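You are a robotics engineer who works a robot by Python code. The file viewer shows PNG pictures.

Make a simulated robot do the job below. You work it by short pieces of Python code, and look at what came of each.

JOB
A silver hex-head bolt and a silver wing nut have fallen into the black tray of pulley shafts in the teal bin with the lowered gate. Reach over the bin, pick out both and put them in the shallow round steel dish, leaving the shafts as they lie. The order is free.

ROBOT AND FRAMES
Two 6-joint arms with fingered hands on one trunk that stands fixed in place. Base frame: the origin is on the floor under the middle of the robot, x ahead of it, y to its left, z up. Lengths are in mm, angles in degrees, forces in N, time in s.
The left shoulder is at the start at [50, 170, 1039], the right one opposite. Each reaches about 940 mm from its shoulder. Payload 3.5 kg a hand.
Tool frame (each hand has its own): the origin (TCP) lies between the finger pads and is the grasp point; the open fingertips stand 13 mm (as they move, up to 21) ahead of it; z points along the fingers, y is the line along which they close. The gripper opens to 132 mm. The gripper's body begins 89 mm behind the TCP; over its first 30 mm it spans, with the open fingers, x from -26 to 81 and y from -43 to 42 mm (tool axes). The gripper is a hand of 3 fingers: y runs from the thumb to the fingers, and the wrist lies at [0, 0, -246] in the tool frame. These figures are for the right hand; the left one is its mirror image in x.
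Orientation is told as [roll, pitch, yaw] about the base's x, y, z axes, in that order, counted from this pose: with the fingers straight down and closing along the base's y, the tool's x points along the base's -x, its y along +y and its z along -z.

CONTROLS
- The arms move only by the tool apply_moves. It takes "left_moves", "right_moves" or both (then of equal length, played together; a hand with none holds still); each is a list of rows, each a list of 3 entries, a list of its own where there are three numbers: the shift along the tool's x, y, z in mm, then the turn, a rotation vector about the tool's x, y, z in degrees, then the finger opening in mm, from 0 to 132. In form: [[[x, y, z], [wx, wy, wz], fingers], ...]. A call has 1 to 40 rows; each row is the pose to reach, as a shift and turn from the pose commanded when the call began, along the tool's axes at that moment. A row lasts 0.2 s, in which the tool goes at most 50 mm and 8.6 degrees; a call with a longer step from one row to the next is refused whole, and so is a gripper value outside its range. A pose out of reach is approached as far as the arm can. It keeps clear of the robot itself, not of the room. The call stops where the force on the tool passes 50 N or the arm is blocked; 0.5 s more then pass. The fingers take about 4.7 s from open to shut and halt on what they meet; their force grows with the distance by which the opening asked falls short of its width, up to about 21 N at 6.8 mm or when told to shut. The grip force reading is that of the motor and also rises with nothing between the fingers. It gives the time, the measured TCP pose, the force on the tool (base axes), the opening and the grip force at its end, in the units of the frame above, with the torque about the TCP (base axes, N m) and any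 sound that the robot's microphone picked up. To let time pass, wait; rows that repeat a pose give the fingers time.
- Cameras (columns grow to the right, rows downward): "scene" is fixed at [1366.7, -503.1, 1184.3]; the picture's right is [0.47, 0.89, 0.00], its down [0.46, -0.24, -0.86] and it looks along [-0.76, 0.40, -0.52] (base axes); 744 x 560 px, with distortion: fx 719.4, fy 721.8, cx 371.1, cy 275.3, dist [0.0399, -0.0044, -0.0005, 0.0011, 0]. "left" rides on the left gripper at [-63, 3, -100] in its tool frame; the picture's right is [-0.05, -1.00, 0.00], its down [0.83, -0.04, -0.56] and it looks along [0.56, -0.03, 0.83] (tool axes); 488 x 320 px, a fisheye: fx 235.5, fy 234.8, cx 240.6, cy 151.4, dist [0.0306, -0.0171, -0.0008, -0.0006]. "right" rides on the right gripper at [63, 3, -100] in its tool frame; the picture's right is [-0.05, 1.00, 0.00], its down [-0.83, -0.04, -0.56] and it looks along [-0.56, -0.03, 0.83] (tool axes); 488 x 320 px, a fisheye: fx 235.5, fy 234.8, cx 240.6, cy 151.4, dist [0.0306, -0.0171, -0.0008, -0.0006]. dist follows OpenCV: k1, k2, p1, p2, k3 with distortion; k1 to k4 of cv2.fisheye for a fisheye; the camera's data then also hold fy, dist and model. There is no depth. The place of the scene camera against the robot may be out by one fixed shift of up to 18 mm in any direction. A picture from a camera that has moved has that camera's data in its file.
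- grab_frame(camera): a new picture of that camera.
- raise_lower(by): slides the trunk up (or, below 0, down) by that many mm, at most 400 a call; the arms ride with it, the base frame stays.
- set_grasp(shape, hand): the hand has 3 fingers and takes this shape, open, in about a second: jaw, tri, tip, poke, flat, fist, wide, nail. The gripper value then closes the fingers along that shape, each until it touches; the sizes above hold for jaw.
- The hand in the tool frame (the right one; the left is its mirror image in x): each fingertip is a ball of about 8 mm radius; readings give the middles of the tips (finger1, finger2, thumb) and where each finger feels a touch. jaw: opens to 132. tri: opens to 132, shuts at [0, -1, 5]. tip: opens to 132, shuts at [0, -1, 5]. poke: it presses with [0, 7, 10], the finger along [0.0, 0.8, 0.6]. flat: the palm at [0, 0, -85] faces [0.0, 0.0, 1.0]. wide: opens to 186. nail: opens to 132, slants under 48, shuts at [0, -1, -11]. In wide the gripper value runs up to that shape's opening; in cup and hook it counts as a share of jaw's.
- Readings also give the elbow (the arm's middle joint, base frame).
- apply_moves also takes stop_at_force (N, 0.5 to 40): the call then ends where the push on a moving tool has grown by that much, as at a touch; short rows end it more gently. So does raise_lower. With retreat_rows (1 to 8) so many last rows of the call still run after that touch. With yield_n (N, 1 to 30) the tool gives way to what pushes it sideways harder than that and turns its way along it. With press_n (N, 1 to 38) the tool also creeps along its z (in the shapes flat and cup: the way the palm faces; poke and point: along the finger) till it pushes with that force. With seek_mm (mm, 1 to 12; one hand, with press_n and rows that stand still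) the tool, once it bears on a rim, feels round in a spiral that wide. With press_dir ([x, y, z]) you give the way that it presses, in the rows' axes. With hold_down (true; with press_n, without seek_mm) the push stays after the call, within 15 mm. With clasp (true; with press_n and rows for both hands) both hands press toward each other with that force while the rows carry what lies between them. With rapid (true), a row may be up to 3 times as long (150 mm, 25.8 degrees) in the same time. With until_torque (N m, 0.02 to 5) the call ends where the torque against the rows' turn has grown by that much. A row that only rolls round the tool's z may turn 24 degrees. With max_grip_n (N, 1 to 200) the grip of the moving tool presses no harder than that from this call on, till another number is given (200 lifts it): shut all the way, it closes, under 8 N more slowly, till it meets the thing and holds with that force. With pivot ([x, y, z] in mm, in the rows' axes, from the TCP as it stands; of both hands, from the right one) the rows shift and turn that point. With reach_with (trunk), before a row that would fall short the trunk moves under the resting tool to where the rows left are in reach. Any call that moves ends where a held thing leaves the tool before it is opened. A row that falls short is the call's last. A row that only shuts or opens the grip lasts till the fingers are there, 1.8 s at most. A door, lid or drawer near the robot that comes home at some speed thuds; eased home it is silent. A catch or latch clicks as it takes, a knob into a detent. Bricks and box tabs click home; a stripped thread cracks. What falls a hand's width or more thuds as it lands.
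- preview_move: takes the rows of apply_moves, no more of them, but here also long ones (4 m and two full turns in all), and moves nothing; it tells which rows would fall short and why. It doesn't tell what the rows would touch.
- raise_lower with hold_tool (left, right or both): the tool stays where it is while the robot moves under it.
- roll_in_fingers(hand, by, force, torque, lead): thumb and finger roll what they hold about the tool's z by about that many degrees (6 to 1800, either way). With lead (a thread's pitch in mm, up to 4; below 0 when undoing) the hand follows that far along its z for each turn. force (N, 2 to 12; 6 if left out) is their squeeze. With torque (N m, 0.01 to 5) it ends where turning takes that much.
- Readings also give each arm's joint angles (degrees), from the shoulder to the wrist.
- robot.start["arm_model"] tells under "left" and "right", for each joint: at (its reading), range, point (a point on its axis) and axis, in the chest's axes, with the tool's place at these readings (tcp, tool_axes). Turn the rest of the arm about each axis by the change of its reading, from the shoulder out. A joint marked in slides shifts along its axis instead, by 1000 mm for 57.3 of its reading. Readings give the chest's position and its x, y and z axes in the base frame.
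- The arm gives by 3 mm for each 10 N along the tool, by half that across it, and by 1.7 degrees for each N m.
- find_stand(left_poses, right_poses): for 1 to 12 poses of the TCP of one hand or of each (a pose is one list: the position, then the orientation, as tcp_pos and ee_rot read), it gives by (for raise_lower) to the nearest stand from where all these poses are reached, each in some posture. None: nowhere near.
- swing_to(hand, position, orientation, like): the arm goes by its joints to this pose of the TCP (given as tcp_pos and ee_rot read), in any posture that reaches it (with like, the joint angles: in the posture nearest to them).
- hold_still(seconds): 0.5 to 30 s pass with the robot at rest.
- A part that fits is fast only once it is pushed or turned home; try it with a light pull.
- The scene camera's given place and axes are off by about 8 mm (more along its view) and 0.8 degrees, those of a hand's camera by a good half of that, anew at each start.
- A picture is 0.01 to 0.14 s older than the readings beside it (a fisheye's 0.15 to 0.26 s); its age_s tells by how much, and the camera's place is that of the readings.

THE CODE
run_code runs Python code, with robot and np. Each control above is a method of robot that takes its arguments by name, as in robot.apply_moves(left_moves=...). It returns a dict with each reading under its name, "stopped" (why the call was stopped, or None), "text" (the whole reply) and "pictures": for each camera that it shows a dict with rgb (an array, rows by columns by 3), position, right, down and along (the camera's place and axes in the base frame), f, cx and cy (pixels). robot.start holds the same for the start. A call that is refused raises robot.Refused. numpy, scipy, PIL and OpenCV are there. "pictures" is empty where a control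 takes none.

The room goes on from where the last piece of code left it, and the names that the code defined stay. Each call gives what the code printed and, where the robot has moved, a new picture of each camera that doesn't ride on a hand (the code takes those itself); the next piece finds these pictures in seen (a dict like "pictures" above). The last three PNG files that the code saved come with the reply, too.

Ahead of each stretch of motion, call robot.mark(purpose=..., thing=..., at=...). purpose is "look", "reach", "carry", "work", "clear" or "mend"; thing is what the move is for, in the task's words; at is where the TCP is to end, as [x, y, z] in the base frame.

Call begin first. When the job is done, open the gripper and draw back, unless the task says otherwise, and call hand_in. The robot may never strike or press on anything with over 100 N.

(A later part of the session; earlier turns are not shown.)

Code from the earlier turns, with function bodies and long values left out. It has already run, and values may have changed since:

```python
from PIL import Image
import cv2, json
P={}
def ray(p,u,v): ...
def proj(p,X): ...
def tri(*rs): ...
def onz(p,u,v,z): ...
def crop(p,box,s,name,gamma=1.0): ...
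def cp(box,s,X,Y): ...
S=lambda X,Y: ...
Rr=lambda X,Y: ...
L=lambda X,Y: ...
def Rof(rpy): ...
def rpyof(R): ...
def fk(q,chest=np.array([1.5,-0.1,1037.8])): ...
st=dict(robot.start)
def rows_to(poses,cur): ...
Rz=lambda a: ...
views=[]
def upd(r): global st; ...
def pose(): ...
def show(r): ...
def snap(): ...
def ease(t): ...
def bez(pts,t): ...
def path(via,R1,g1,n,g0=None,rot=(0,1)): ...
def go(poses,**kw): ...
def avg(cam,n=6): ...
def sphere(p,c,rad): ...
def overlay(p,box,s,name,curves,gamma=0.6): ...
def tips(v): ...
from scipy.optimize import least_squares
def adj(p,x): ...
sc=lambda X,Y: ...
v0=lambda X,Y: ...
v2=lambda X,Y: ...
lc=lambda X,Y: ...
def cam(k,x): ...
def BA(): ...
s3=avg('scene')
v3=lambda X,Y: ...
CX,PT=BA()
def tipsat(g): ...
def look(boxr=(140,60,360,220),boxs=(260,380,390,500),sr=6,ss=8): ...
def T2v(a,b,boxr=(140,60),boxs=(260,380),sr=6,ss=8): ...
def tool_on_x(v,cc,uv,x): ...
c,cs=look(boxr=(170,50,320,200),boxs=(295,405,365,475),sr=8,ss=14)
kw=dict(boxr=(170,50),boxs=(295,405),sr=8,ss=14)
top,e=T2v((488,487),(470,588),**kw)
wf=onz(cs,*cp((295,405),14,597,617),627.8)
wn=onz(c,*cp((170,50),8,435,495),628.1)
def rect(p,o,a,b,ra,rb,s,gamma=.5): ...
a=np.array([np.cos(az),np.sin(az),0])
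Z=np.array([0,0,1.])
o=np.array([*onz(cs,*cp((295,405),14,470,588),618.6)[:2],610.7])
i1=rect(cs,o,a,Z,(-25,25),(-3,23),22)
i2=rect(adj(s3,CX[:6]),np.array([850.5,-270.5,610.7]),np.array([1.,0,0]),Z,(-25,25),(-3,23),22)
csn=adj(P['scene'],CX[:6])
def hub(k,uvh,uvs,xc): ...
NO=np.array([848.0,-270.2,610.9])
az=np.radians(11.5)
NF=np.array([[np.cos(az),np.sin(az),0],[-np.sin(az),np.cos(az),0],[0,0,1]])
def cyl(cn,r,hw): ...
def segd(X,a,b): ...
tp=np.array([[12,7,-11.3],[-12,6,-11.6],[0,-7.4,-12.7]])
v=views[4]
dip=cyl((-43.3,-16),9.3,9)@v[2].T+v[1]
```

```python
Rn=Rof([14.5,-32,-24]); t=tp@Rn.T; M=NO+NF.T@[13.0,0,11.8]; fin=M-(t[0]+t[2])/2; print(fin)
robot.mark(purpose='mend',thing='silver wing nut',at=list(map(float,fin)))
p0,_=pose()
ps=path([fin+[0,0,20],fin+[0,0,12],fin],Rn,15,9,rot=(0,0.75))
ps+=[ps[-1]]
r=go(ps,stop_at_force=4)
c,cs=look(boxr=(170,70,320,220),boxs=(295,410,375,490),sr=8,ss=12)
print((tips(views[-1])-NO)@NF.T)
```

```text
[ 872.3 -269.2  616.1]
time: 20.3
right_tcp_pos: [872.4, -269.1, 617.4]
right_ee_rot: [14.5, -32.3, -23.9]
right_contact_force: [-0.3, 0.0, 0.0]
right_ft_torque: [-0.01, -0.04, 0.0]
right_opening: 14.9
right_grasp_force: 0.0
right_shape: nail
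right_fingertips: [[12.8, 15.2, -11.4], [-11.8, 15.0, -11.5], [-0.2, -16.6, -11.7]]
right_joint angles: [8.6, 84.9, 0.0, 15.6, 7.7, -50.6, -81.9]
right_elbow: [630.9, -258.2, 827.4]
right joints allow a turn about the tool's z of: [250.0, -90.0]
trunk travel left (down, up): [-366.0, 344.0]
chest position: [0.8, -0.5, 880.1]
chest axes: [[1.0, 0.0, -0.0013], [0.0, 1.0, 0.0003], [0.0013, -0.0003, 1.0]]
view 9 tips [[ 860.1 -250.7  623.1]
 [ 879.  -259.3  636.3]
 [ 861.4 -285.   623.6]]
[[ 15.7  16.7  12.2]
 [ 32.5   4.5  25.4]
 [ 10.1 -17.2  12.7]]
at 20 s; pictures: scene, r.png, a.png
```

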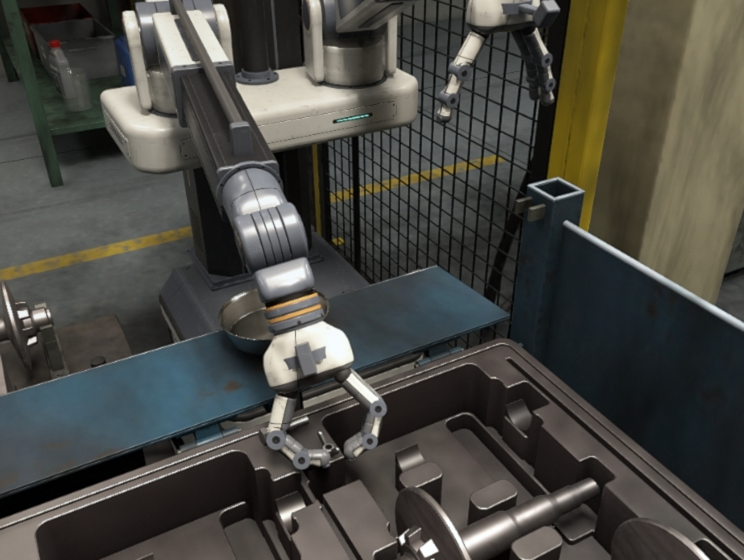

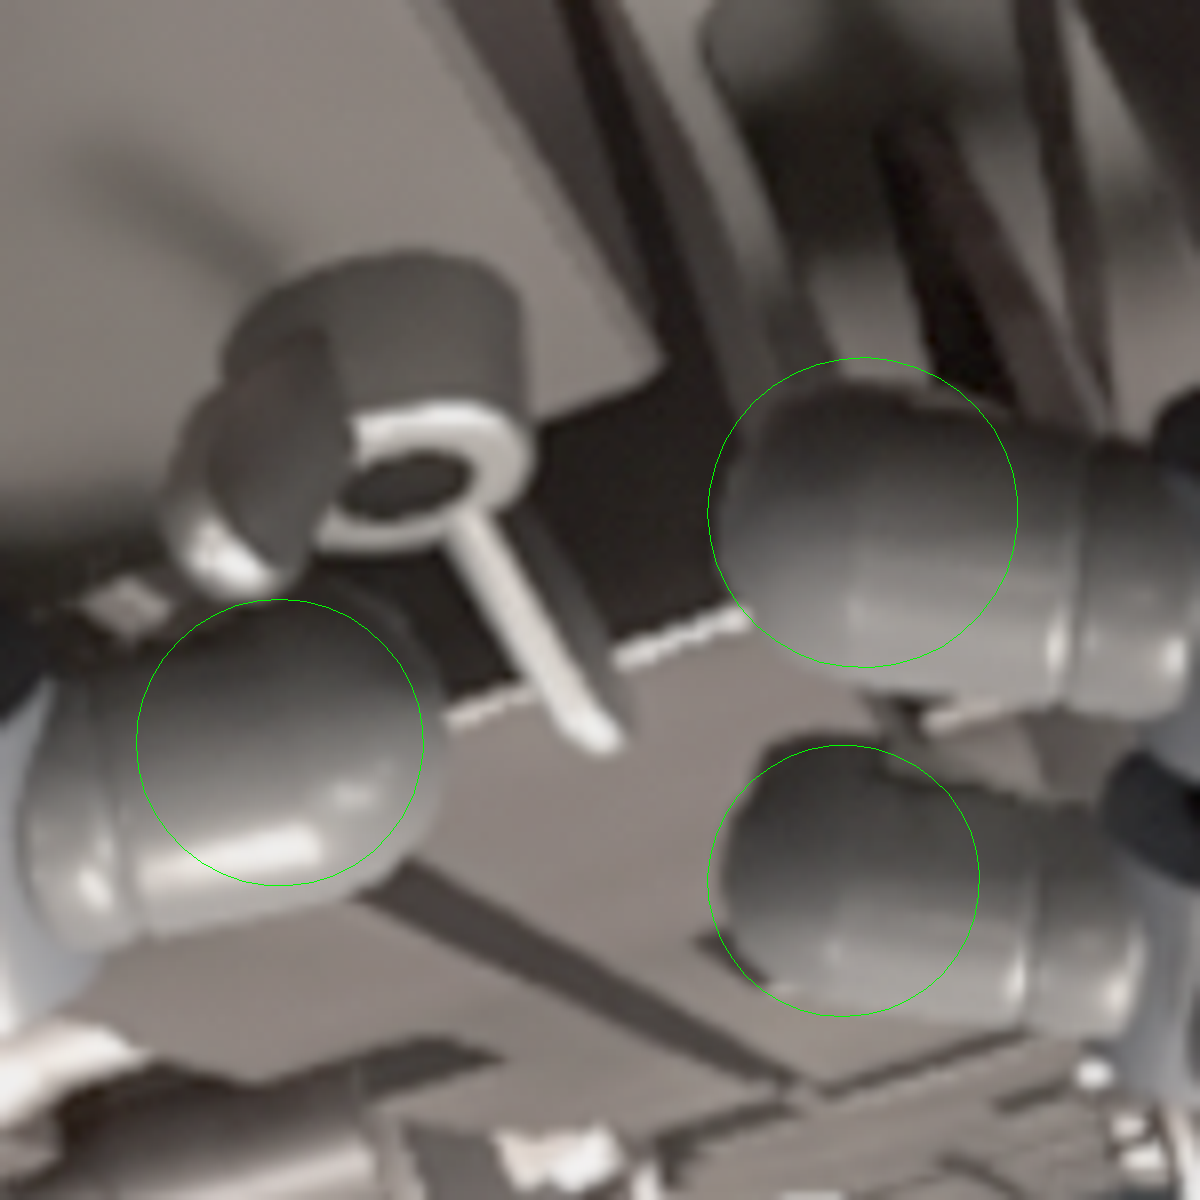

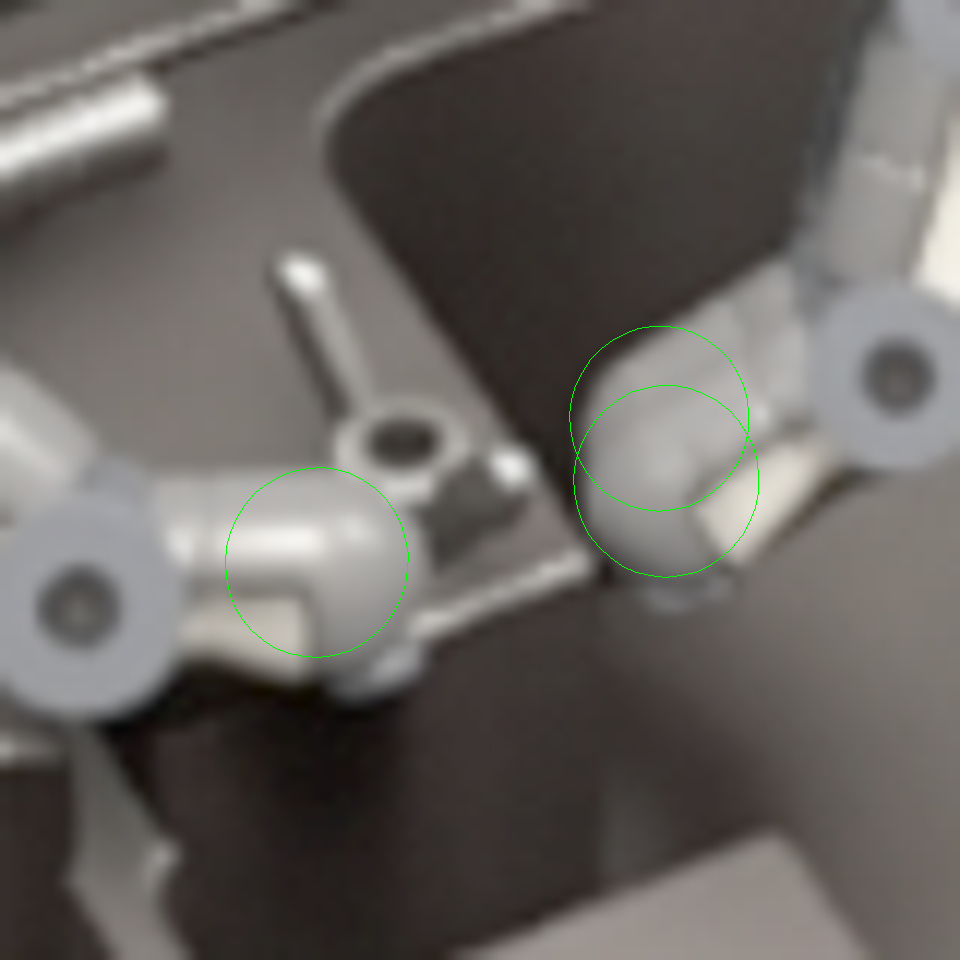

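```python
kw=dict(boxr=(170,70),boxs=(295,410),sr=8,ss=12)
for n,a_,b_ in [('top',(408,484),(402,443)),('wn',(228,565),(300,273)),('wf',(598,738),(510,467)),('thumb',(292,750),(325,567)),('f1',(868,530),(665,425)),('C1',(668,368),(598,565))]:
    X,e=T2v(a_,b_,**kw); print(n,X,e,NF@(X-NO))
top=T2v((408,484),(402,443),**kw)[0]; o=top-[0,0,8]
i1=rect(c,o+1.5*NF[1],NF[0],Z,(-25,25),(-3,23),22)
i2=rect(cs,o-1.5*NF[1],NF[0],Z,(-25,25),(-3,23),22)
Image.fromarray(np.vstack([i1,i2])).save('a.png')
```

```text
top [ 847.9 -270.4  619.1] [0.1, 0.1] [-0.2 -0.1  8.2]
wn [ 832.9 -273.5  628.5] [0.3, 0.3] [-15.4  -0.2  17.6]
wf [ 863.8 -267.6  628.6] [0.4, 0.4] [16.  -0.6 17.7]
thumb [ 862.3 -284.7  623.8] [0.1, 0.1] [ 11.2 -17.1  12.9]
f1 [ 861.3 -250.7  623.5] [0.0, 0.0] [16.9 16.4 12.6]
C1 [ 861.5 -258.1  610. ] [0.2, 0.2] [15.6  9.2 -0.9]
at 20 s; pictures: a.png
```

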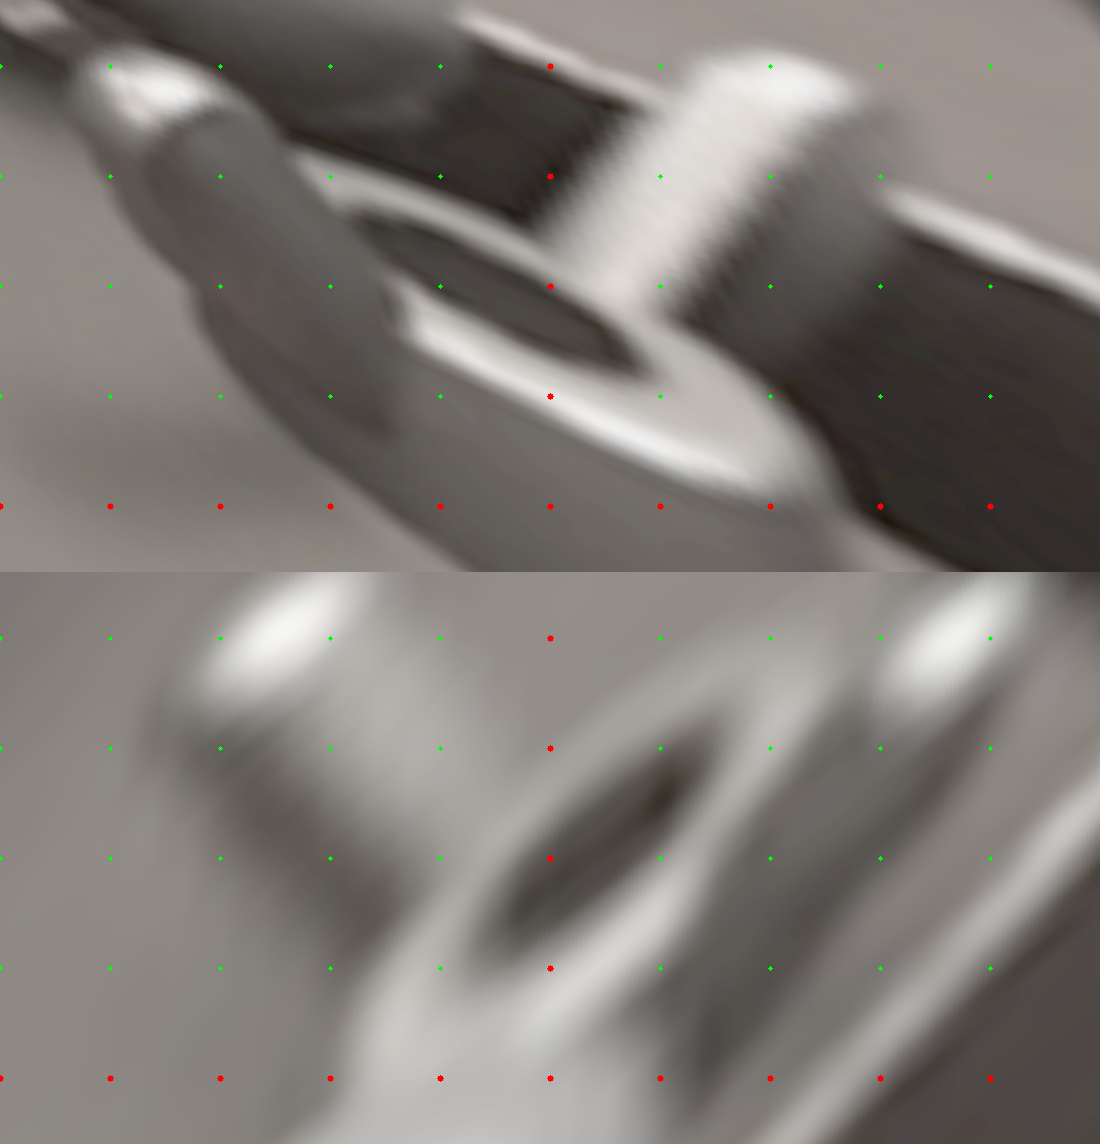

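```python
r=upd(robot.apply_moves(right_moves=[[[0,0,0],[0,0,0],0]]*3,max_grip_n=6)); show(r)
c,cs=look(boxr=(170,70,320,220),boxs=(295,410,375,490),sr=8,ss=12)
print((tips(views[-1])-NO)@NF.T)
print(st.get('right_touch'))
```

```text
time: 22.0
right_tcp_pos: [872.4, -269.1, 617.4]
right_ee_rot: [14.5, -32.3, -23.9]
right_contact_force: [0.4, 0.6, -0.6]
right_mean force: [0.03, -0.13, -0.1]
right_ft_torque: [0.0, 0.02, -0.01]
right_opening: 0.4
right_grasp_force: 3.3
right_shape: nail
right_fingertips: [[12.0, 6.4, -11.4], [-11.5, 6.0, -11.8], [0.6, -6.9, -11.9]]
right_touch: [[6.7, 1.3, -11.2], -, [5.0, -0.7, -11.7]]
right_joint angles: [8.7, 84.9, 0.0, 15.6, 7.7, -50.6, -81.9]
right_elbow: [630.9, -258.2, 827.4]
right joints allow a turn about the tool's z of: [250.0, -90.0]
trunk travel left (down, up): [-366.0, 344.0]
chest position: [0.8, -0.4, 880.1]
chest axes: [[1.0, 0.0, -0.0013], [0.0, 1.0, 0.0003], [0.0013, -0.0003, 1.0]]
view 10 tips [[ 858.3 -259.2  621.7]
 [ 876.1 -267.6  634.5]
 [ 863.2 -275.6  625.4]]
[[12.3  8.7 10.8]
 [28.1 -3.1 23.6]
 [13.9 -8.3 14.5]]
[[6.7, 1.3, -11.2], None, [5.0, -0.7, -11.7]]
at 22 s; pictures: scene, r.png, a.png
```

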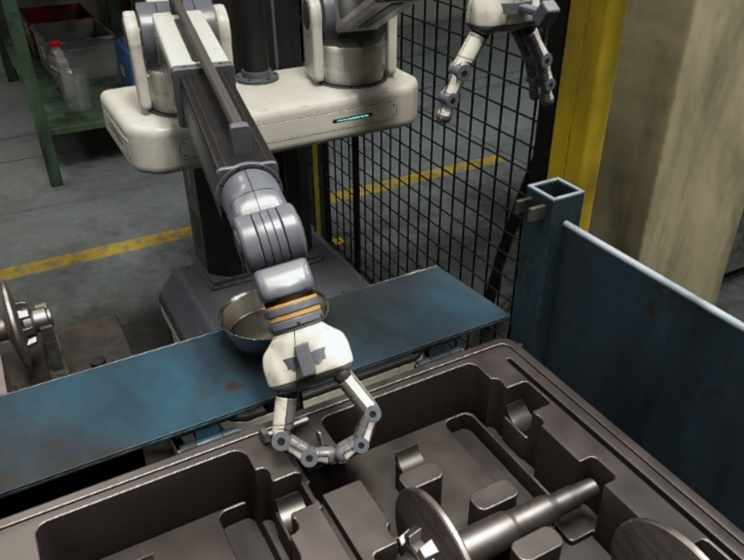

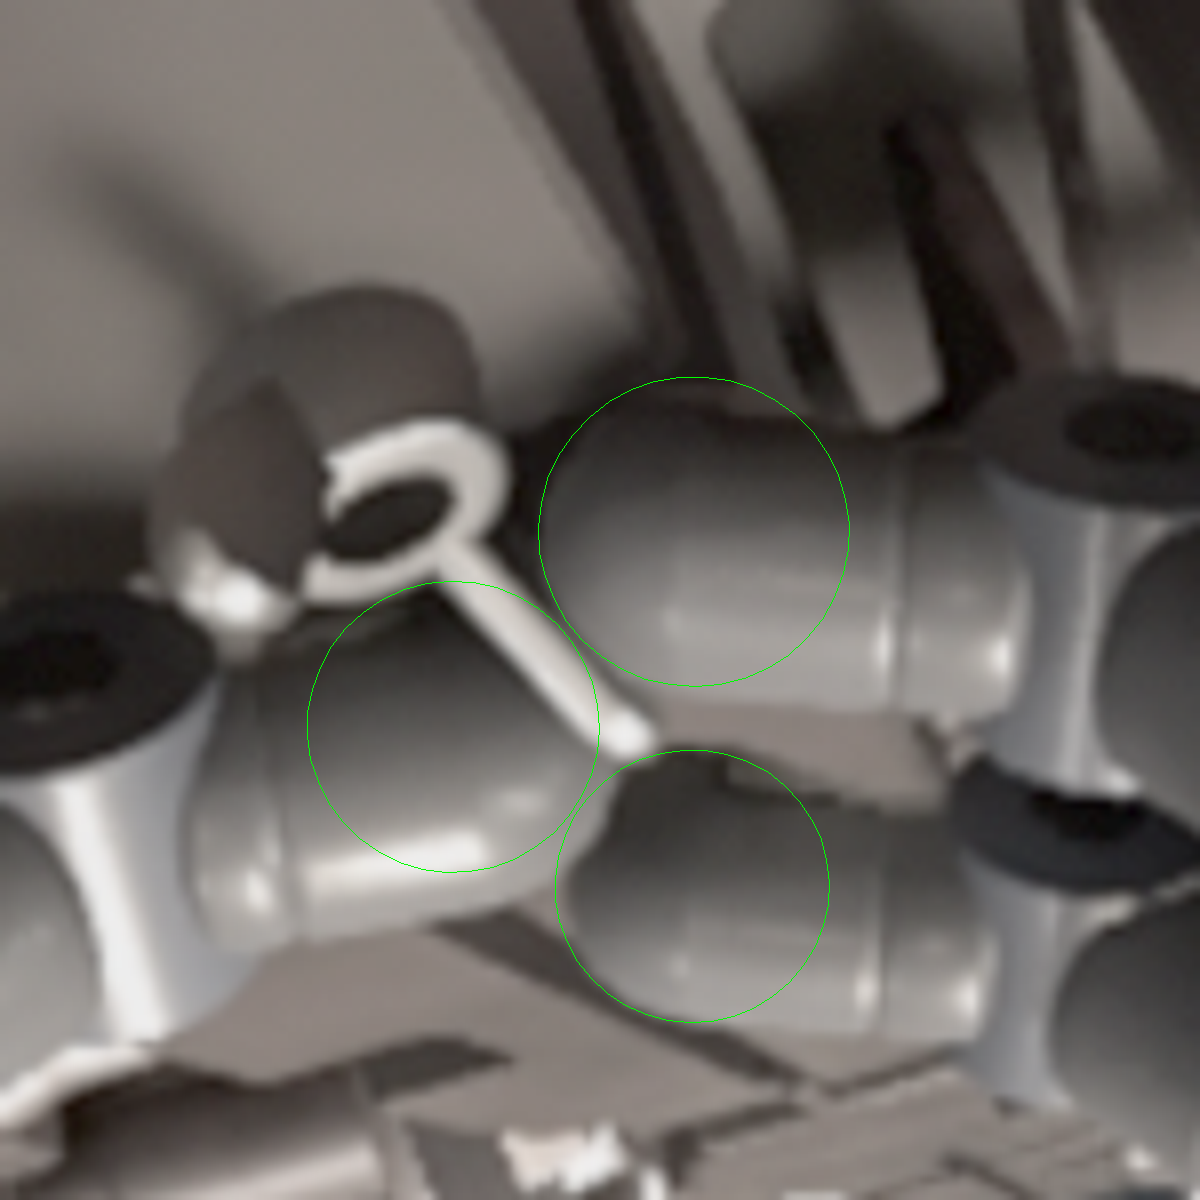

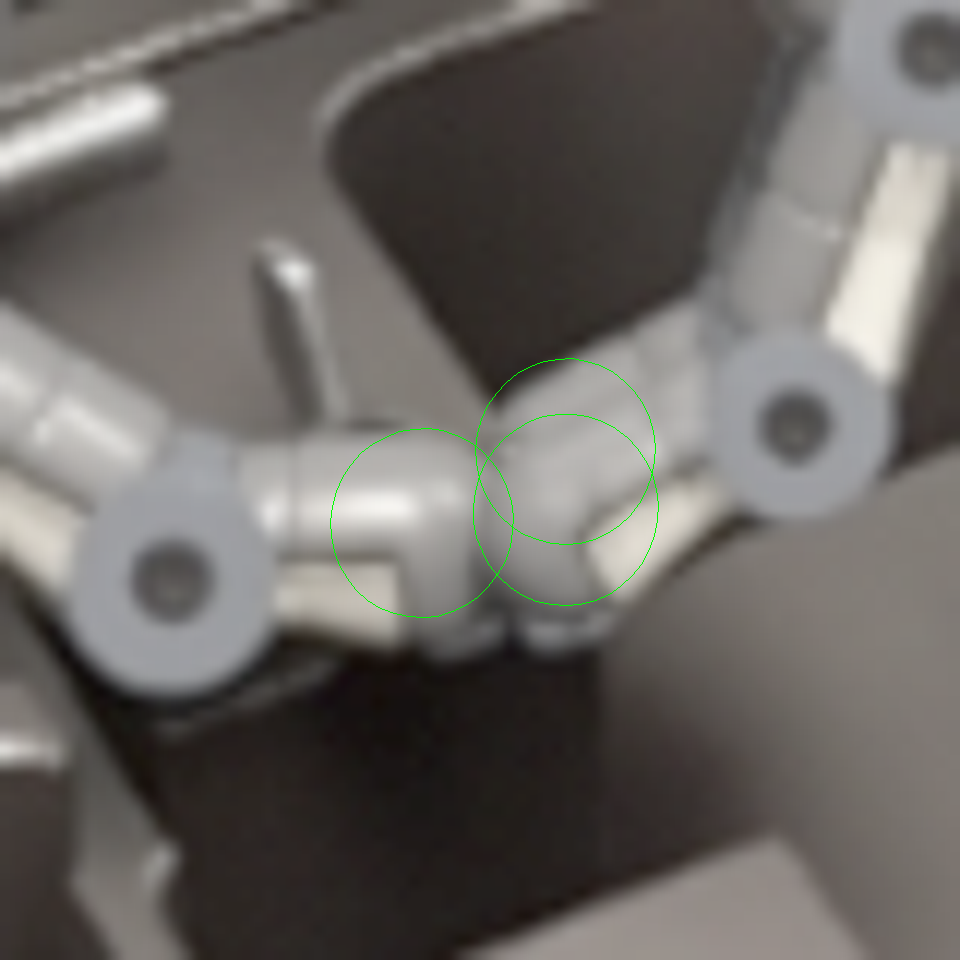

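```python
robot.mark(purpose='carry',thing='silver wing nut',at=[615,-228,605])
p0,Rc=pose()
ps=path([p0+[0,0,18],p0+[-12,2,36]],Rc,0,6)
ps+=[ps[-1]]
r=go(ps)
c,cs=look(boxr=(170,70,320,220),boxs=(270,360,380,480),sr=6,ss=8)
print(st.get('right_touch'))
im=np.hstack([np.array(Image.fromarray(P['right']['rgb']).crop((320,60,420,160)).resize((800,800),Image.BICUBIC)),np.array(Image.fromarray(P['left']['rgb']).crop((345,55,445,155)).resize((800,800),Image.BICUBIC))])
Image.fromarray(im).save('b.png')
```

```text
time: 23.6
right_tcp_pos: [859.7, -267.9, 652.1]
right_ee_rot: [14.5, -32.3, -23.9]
right_contact_force: [0.3, -0.2, 0.3]
right_ft_torque: [-0.02, 0.02, -0.01]
right_opening: 0.4
right_grasp_force: 3.6
right_shape: nail
right_fingertips: [[12.0, 6.4, -11.4], [-11.5, 6.0, -11.8], [0.6, -6.9, -11.9]]
right_touch: [[7.8, 1.4, -11.5], -, [5.5, -0.9, -11.9]]
right_joint angles: [8.6, 87.8, 0.0, 14.7, 7.3, -53.4, -81.3]
right_elbow: [618.5, -255.2, 860.4]
right joints allow a turn about the tool's z of: [250.0, -90.0]
trunk travel left (down, up): [-366.0, 344.0]
chest position: [0.8, -0.4, 880.1]
chest axes: [[1.0, 0.0, -0.0013], [0.0, 1.0, 0.0003], [0.0013, -0.0003, 1.0]]
view 11 tips [[ 845.6 -258.   656.4]
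 [ 863.4 -266.4  669.2]
 [ 850.5 -274.4  660.1]]
[[7.8, 1.4, -11.5], None, [5.5, -0.9, -11.9]]
at 24 s; pictures: scene, r.png, a.png, b.png
```

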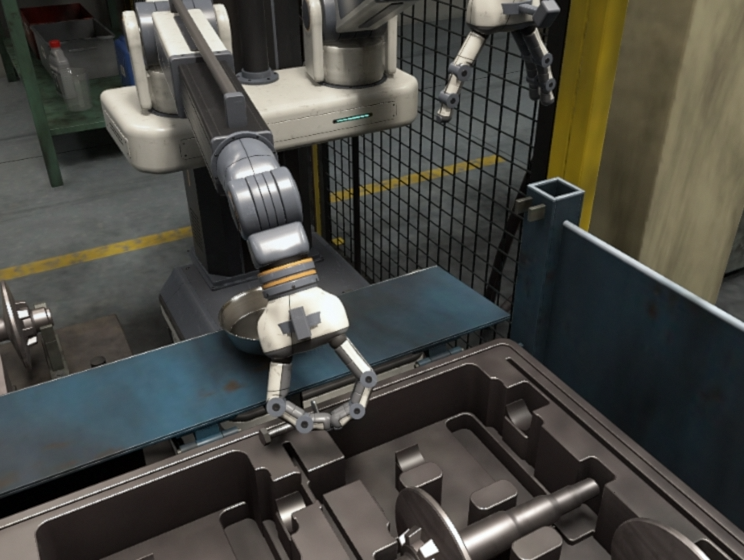

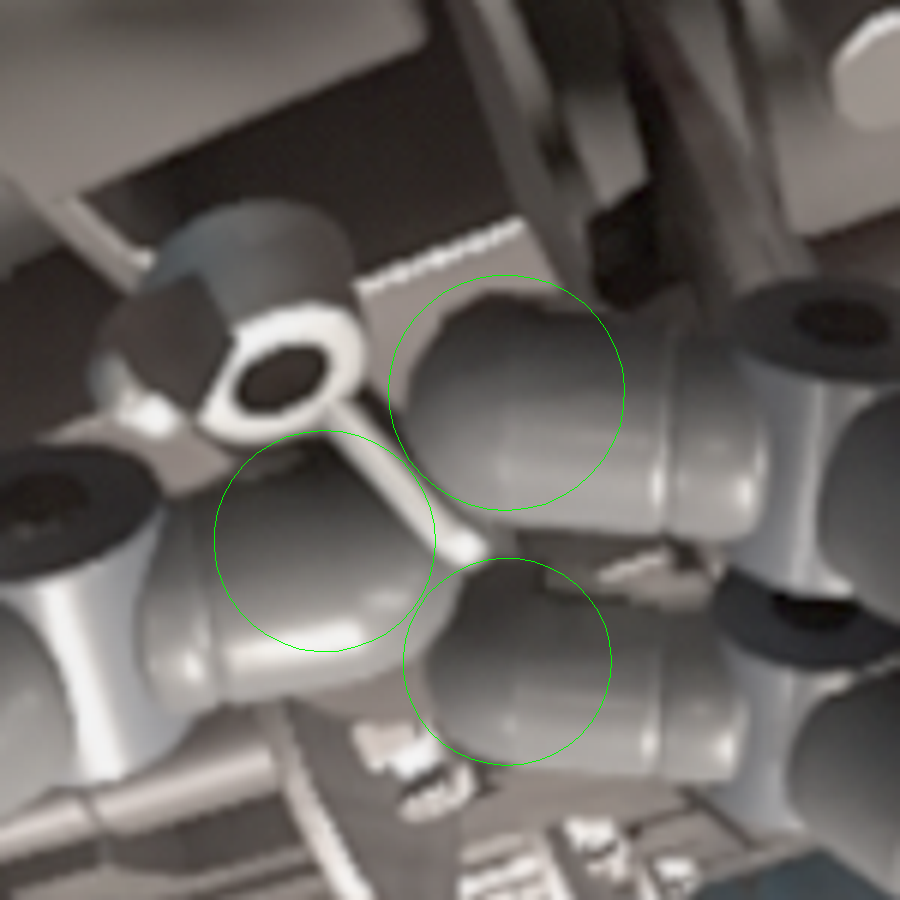

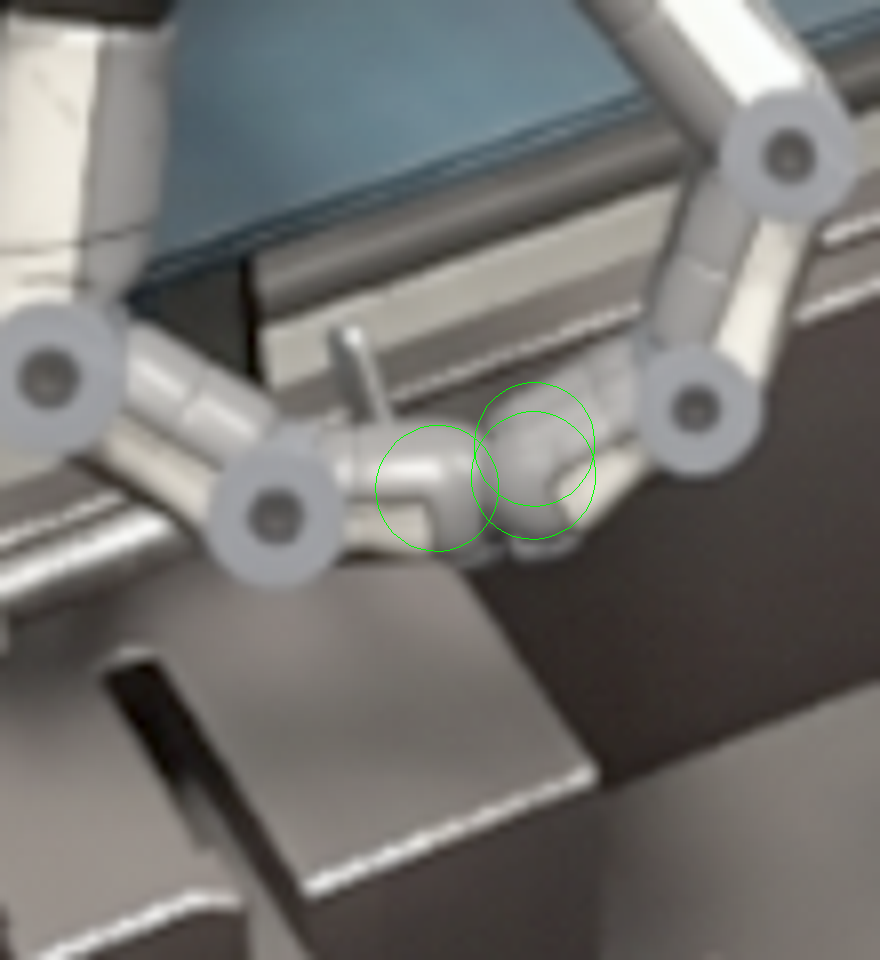

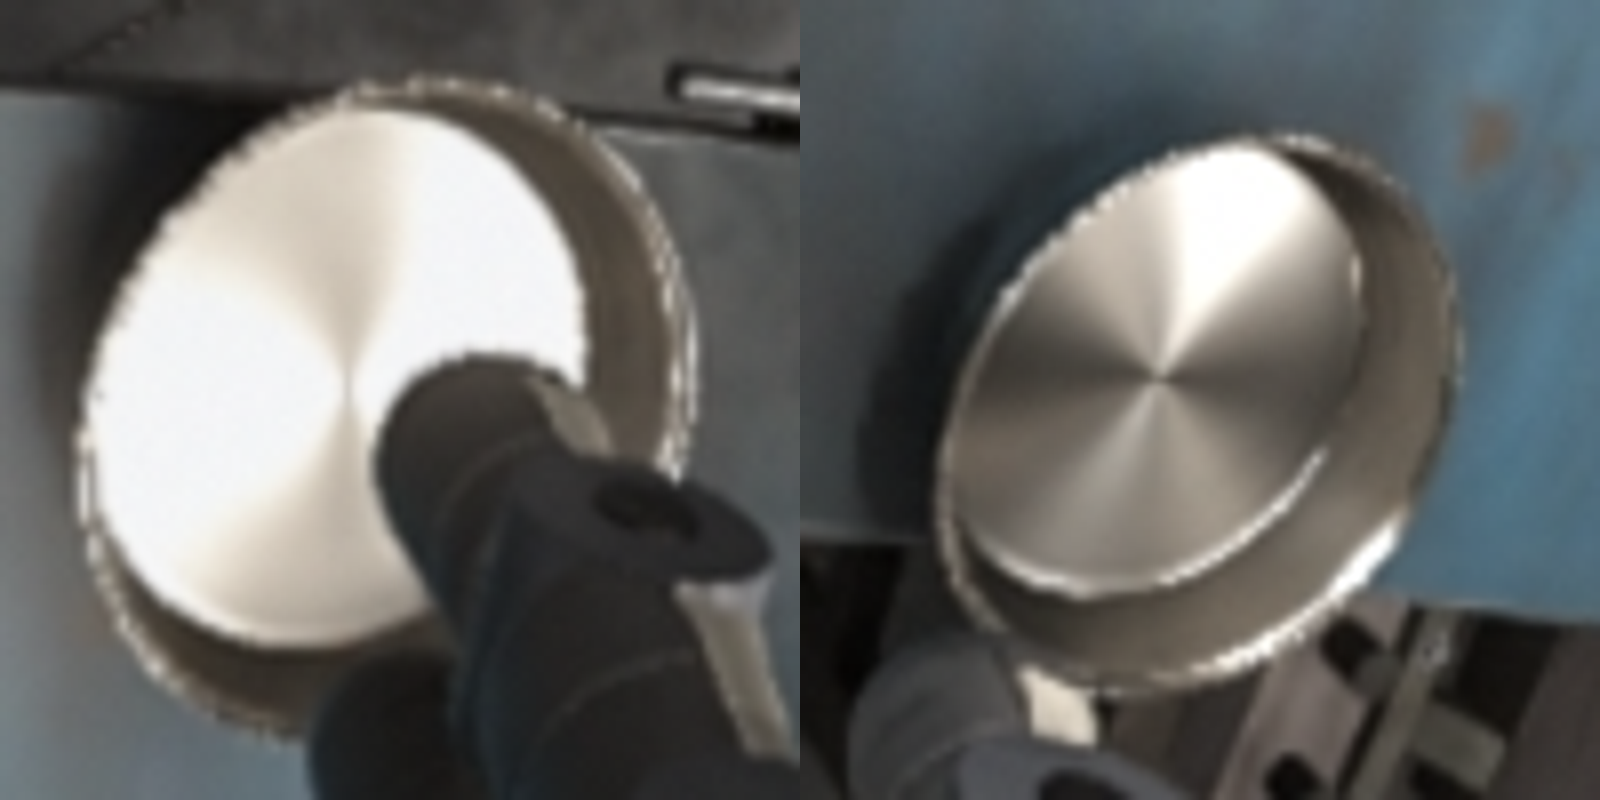

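```python
c0=cam(0,CX); cl=cam('l',CX)
rim=[(csn,cp((200,265),7,*q)) for q in [(127,385),(230,228),(480,135),(690,135),(860,205),(908,290),(820,420),(600,508),(380,525),(200,470)]]
rim+=[(c0,cp((320,60),8,*q)) for q in [(440,78),(240,148),(125,305),(78,470),(150,670),(280,738),(695,380),(645,190)]]
rim+=[(cl,cp((345,55),8,q[0]-800,q[1])) for q in [(1290,133),(1085,212),(945,450),(965,605),(1130,692),(1375,560),(1462,350),(1400,185)]]
flo=[(csn,cp((200,265),7,*q)) for q in [(290,370),(480,295),(660,287),(770,320)]]+[(c0,cp((320,60),8,*q)) for q in [(420,112),(540,190),(585,330),(300,648),(150,585)]]+[(cl,cp((345,55),8,q[0]-800,q[1])) for q in [(1290,160),(1358,275),(1300,485),(1100,592),(990,550)]]
def fitc(obs,x0):
    def f(x):
        n=np.array([x[4],x[5],1]);out=[]
        for p,uv in obs:
            o,d=ray(p,*uv); X=o+d*((x[:3]-o)@n)/(d@n); out.append(np.linalg.norm(X-x[:3])-x[3])
        return out
    s=least_squares(f,x0); return s.x[:4],np.degrees(s.x[4:]),np.std(s.fun)
print(fitc(rim,[600,-230,630,70,0,0])); print(fitc(flo,[600,-230,604,60,0,0]))
print(tri(ray(csn,*cp((200,265),7,535,450)),ray(c0,*cp((320,60),8,347,385)),ray(cl,*cp((345,55),8,360,380))))
print('rust',tri(ray(csn,232.5,386),ray(c0,310.5,146),ray(cl,*cp((345,55),8,688,140))))
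```

```text
(array([ 596.5, -230.2,  633.3,   74.8]), array([-4.5, -0.3]), np.float64(0.7629796309912767))
(array([ 599.9, -229.6,  603.3,   63.7]), array([-3.7,  1. ]), np.float64(0.520505250340204))
(array([ 598.4, -230.9,  603.1]), [0.3, 0.4, 0.5])
rust (array([ 678.3, -321.1,  598.7]), [0.6, 0.6, 0.4])
at 24 s; pictures: none, as the robot has not moved
```

```python
DC=np.array([599,-230.4,603.2]); sl_=np.radians(4.4); DN=np.array([-np.sin(sl_),0,np.cos(sl_)])
def floorz(x): return DC[2]+(x-DC[0])*np.tan(sl_)
def dishclear(X,r):
    h=(X-DC)@DN; rad=np.linalg.norm(X-DC-np.outer(h,DN),axis=1)
    Q=np.stack([rad,h,0*h],1)
    return segd(Q,np.array([63.,0,0]),np.array([73.,30,0]))-r
hand=np.array([[0,-17,-12],[5,-38,-17],[-5,-38,-17],[6,-56,-46],[-6,-56,-46],[12,17,-11],[-12,17,-11],[16,37,-20],[-16,37,-20],[17,54,-50],[-17,54,-50],[70,3,-100],[22,-12,-12]],float)
hr=np.array([9,10,10,12,12,9,9,10,10,11,11,22,14])
Rd=Rof([13,-18,-6]); pin=np.array([6.5,0.2,-11.7])
tgt=np.array([582,-221,floorz(582)+13.8])-Rd@pin; print(tgt)
p0,_=pose()
ps=path([[790,-255,700],[tgt[0]+5,tgt[1],715],tgt+[0,0,55],tgt],Rd,0,17,rot=(0,0.8))
cl_=[round(dishclear(hand@R.T+p,hr).min(),1) for p,R,g in ps]; print(cl_)
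pv=robot.preview_move(right_moves=rows_to(ps,pose()))['text']; print(pv)
if min(cl_)>3 and pv.startswith('every'):
    robot.mark(purpose='carry',thing='silver wing nut',at=list(map(float,tgt)))
    r=go(ps)
    c,cs=look(boxr=(100,30,400,250),boxs=(205,255,345,370),sr=4,ss=8)
```

```text
[ 591.9 -219.6  606.8]
[np.float64(76.4), np.float64(74.4), np.float64(71.6), np.float64(70.3), np.float64(74.4), np.float64(58.7), np.float64(40.0), np.float64(39.7), np.float64(47.2), np.float64(47.2), np.float64(44.1), np.float64(35.9), np.float64(24.0), np.float64(13.7), np.float64(6.9), np.float64(3.8), np.float64(3.1)]
every row is in reach
right fingertips at the last pose, as now bent (base frame): [[579.0, -214.0, 616.0], [601.0, -216.0, 625.0], [589.0, -228.0, 618.0]]
time: 27.4
right_tcp_pos: [593.1, -220.0, 608.9]
right_ee_rot: [13.1, -17.8, -6.1]
right_contact_force: [0.3, 0.9, 0.4]
right_ft_torque: [0.01, -0.02, 0.0]
right_opening: 0.4
right_grasp_force: 3.4
right_shape: nail
right_fingertips: [[11.3, 4.5, -12.0], [-12.7, 6.2, -11.1], [0.6, -6.9, -11.9]]
right_touch: [[6.7, 0.6, -10.8], -, [4.8, -1.9, -11.7]]
right_joint angles: [11.8, 84.8, 0.0, 3.1, 15.9, -68.9, -101.4]
right_elbow: [415.3, -246.6, 845.3]
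right joints allow a turn about the tool's z of: [270.0, -70.0]
trunk travel left (down, up): [-366.0, 344.0]
chest position: [0.6, -0.4, 880.1]
chest axes: [[1.0, 0.0, -0.001], [0.0, 1.0, 0.0003], [0.001, -0.0003, 1.0]]
view 12 tips [[ 578.7 -216.8  617.5]
 [ 601.8 -217.4  624.4]
 [ 588.5 -229.   618.3]]
at 27 s; pictures: scene, r.png, a.png
```

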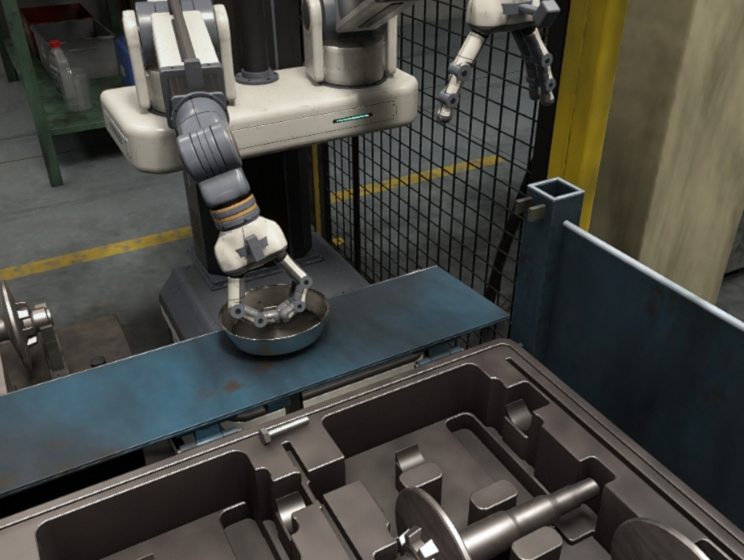

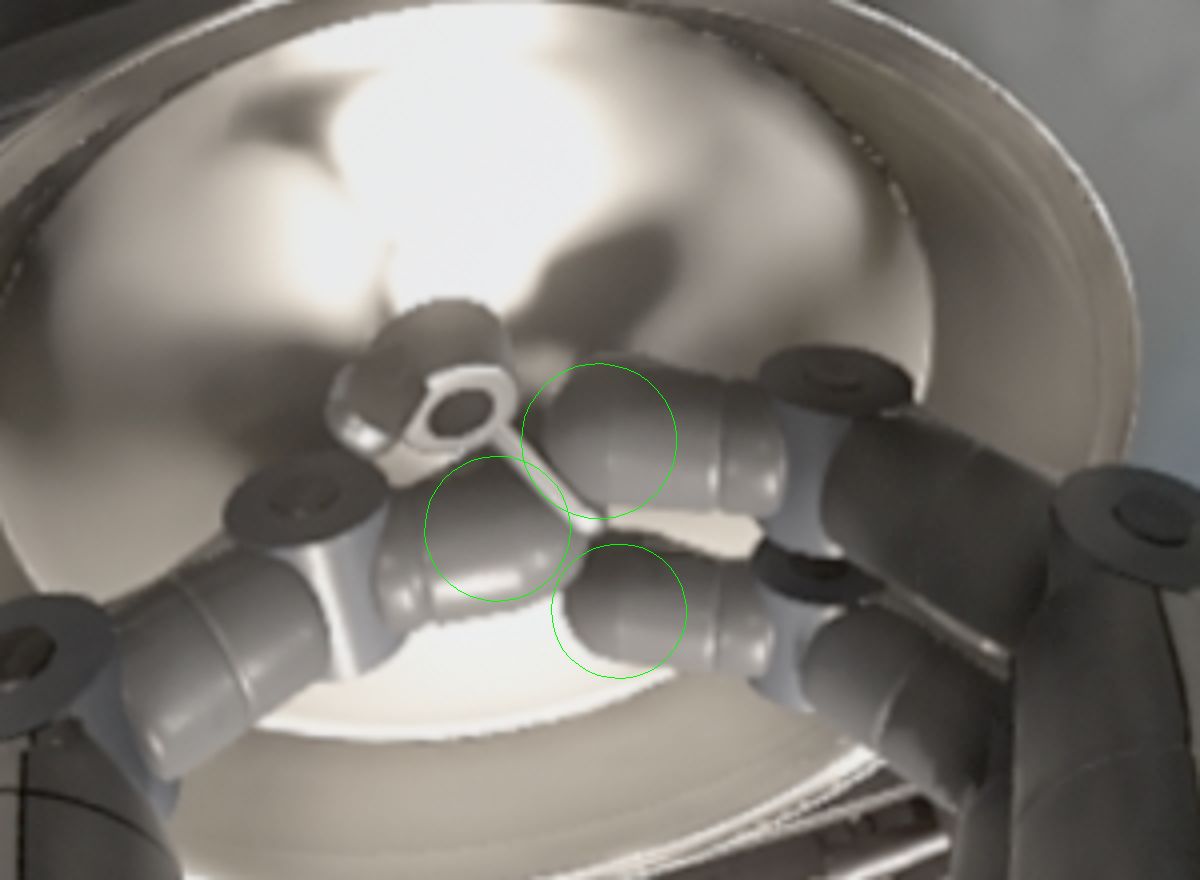

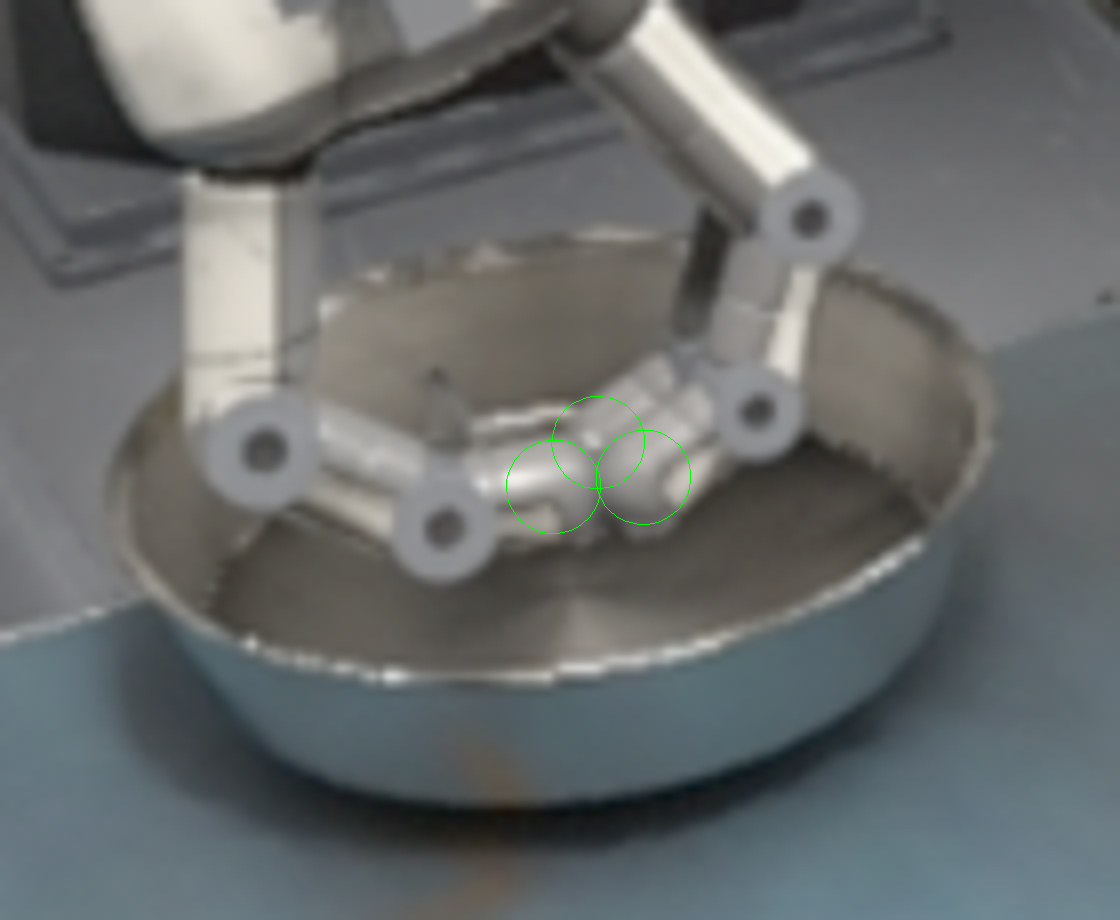

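```python
p0,Rc=pose()
r=go([(p0+[0,0.5,-1.5],Rc,0),(p0+[0,1,-2.8],Rc,0)],stop_at_force=2.5)
p0,Rc=pose()
robot.mark(purpose='clear',thing='silver wing nut',at=[625,-232,685])
ps=[(p0,Rc,14)]+path([p0+[3,2,55],[625,-232,685]],Rof([5,-20,-8]),40,7,g0=14,rot=(0.3,1))
r=go(ps)
c,cs=look(boxr=(100,0,400,220),boxs=(205,255,345,370),sr=4,ss=8)
crop(views[9][0],(0,0,200,160),7,'b.png',0.6)
```

```text
time: 28.3
right_tcp_pos: [592.1, -218.1, 605.7]
right_ee_rot: [13.1, -17.8, -6.1]
right_contact_force: [0.1, 0.0, -0.1]
right_ft_torque: [-0.01, 0.03, 0.01]
right_opening: 0.4
right_grasp_force: 2.4
right_shape: nail
right_fingertips: [[11.3, 4.5, -12.0], [-12.7, 6.2, -11.1], [0.6, -6.9, -11.9]]
right_touch: [[7.1, 0.0, -11.0], -, [4.3, -1.8, -12.6]]
right_joint angles: [11.6, 84.5, 0.0, 3.1, 15.9, -68.5, -101.3]
right_elbow: [415.6, -243.6, 844.5]
right joints allow a turn about the tool's z of: [270.0, -70.0]
trunk travel left (down, up): [-366.0, 344.0]
chest position: [0.6, -0.4, 880.1]
chest axes: [[1.0, 0.0, -0.001], [0.0, 1.0, 0.0003], [0.001, -0.0003, 1.0]]
time: 31.1
right_tcp_pos: [626.1, -231.7, 684.2]
right_ee_rot: [5.1, -19.6, -8.0]
right_contact_force: [0.4, 0.1, 0.4]
right_ft_torque: [0.01, 0.01, -0.01]
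right_opening: 36.9
right_grasp_force: 0.1
right_shape: nail
right_fingertips: [[11.8, 28.2, -10.1], [-11.7, 28.1, -10.5], [0.4, -29.0, -12.6]]
right_joint angles: [8.2, 94.1, 0.0, 4.4, 5.3, -74.4, -91.7]
right_elbow: [442.0, -226.3, 912.5]
right joints allow a turn about the tool's z of: [260.0, -80.0]
trunk travel left (down, up): [-366.0, 344.0]
chest position: [0.6, -0.4, 880.1]
chest axes: [[1.0, 0.0, -0.0011], [0.0, 1.0, 0.0002], [0.0011, -0.0002, 1.0]]
view 13 tips [[ 614.7 -202.6  692.1]
 [ 636.5 -205.8  700.3]
 [ 618.2 -260.9  693.5]]
at 31 s; pictures: scene, r.png, a.png, b.png
```

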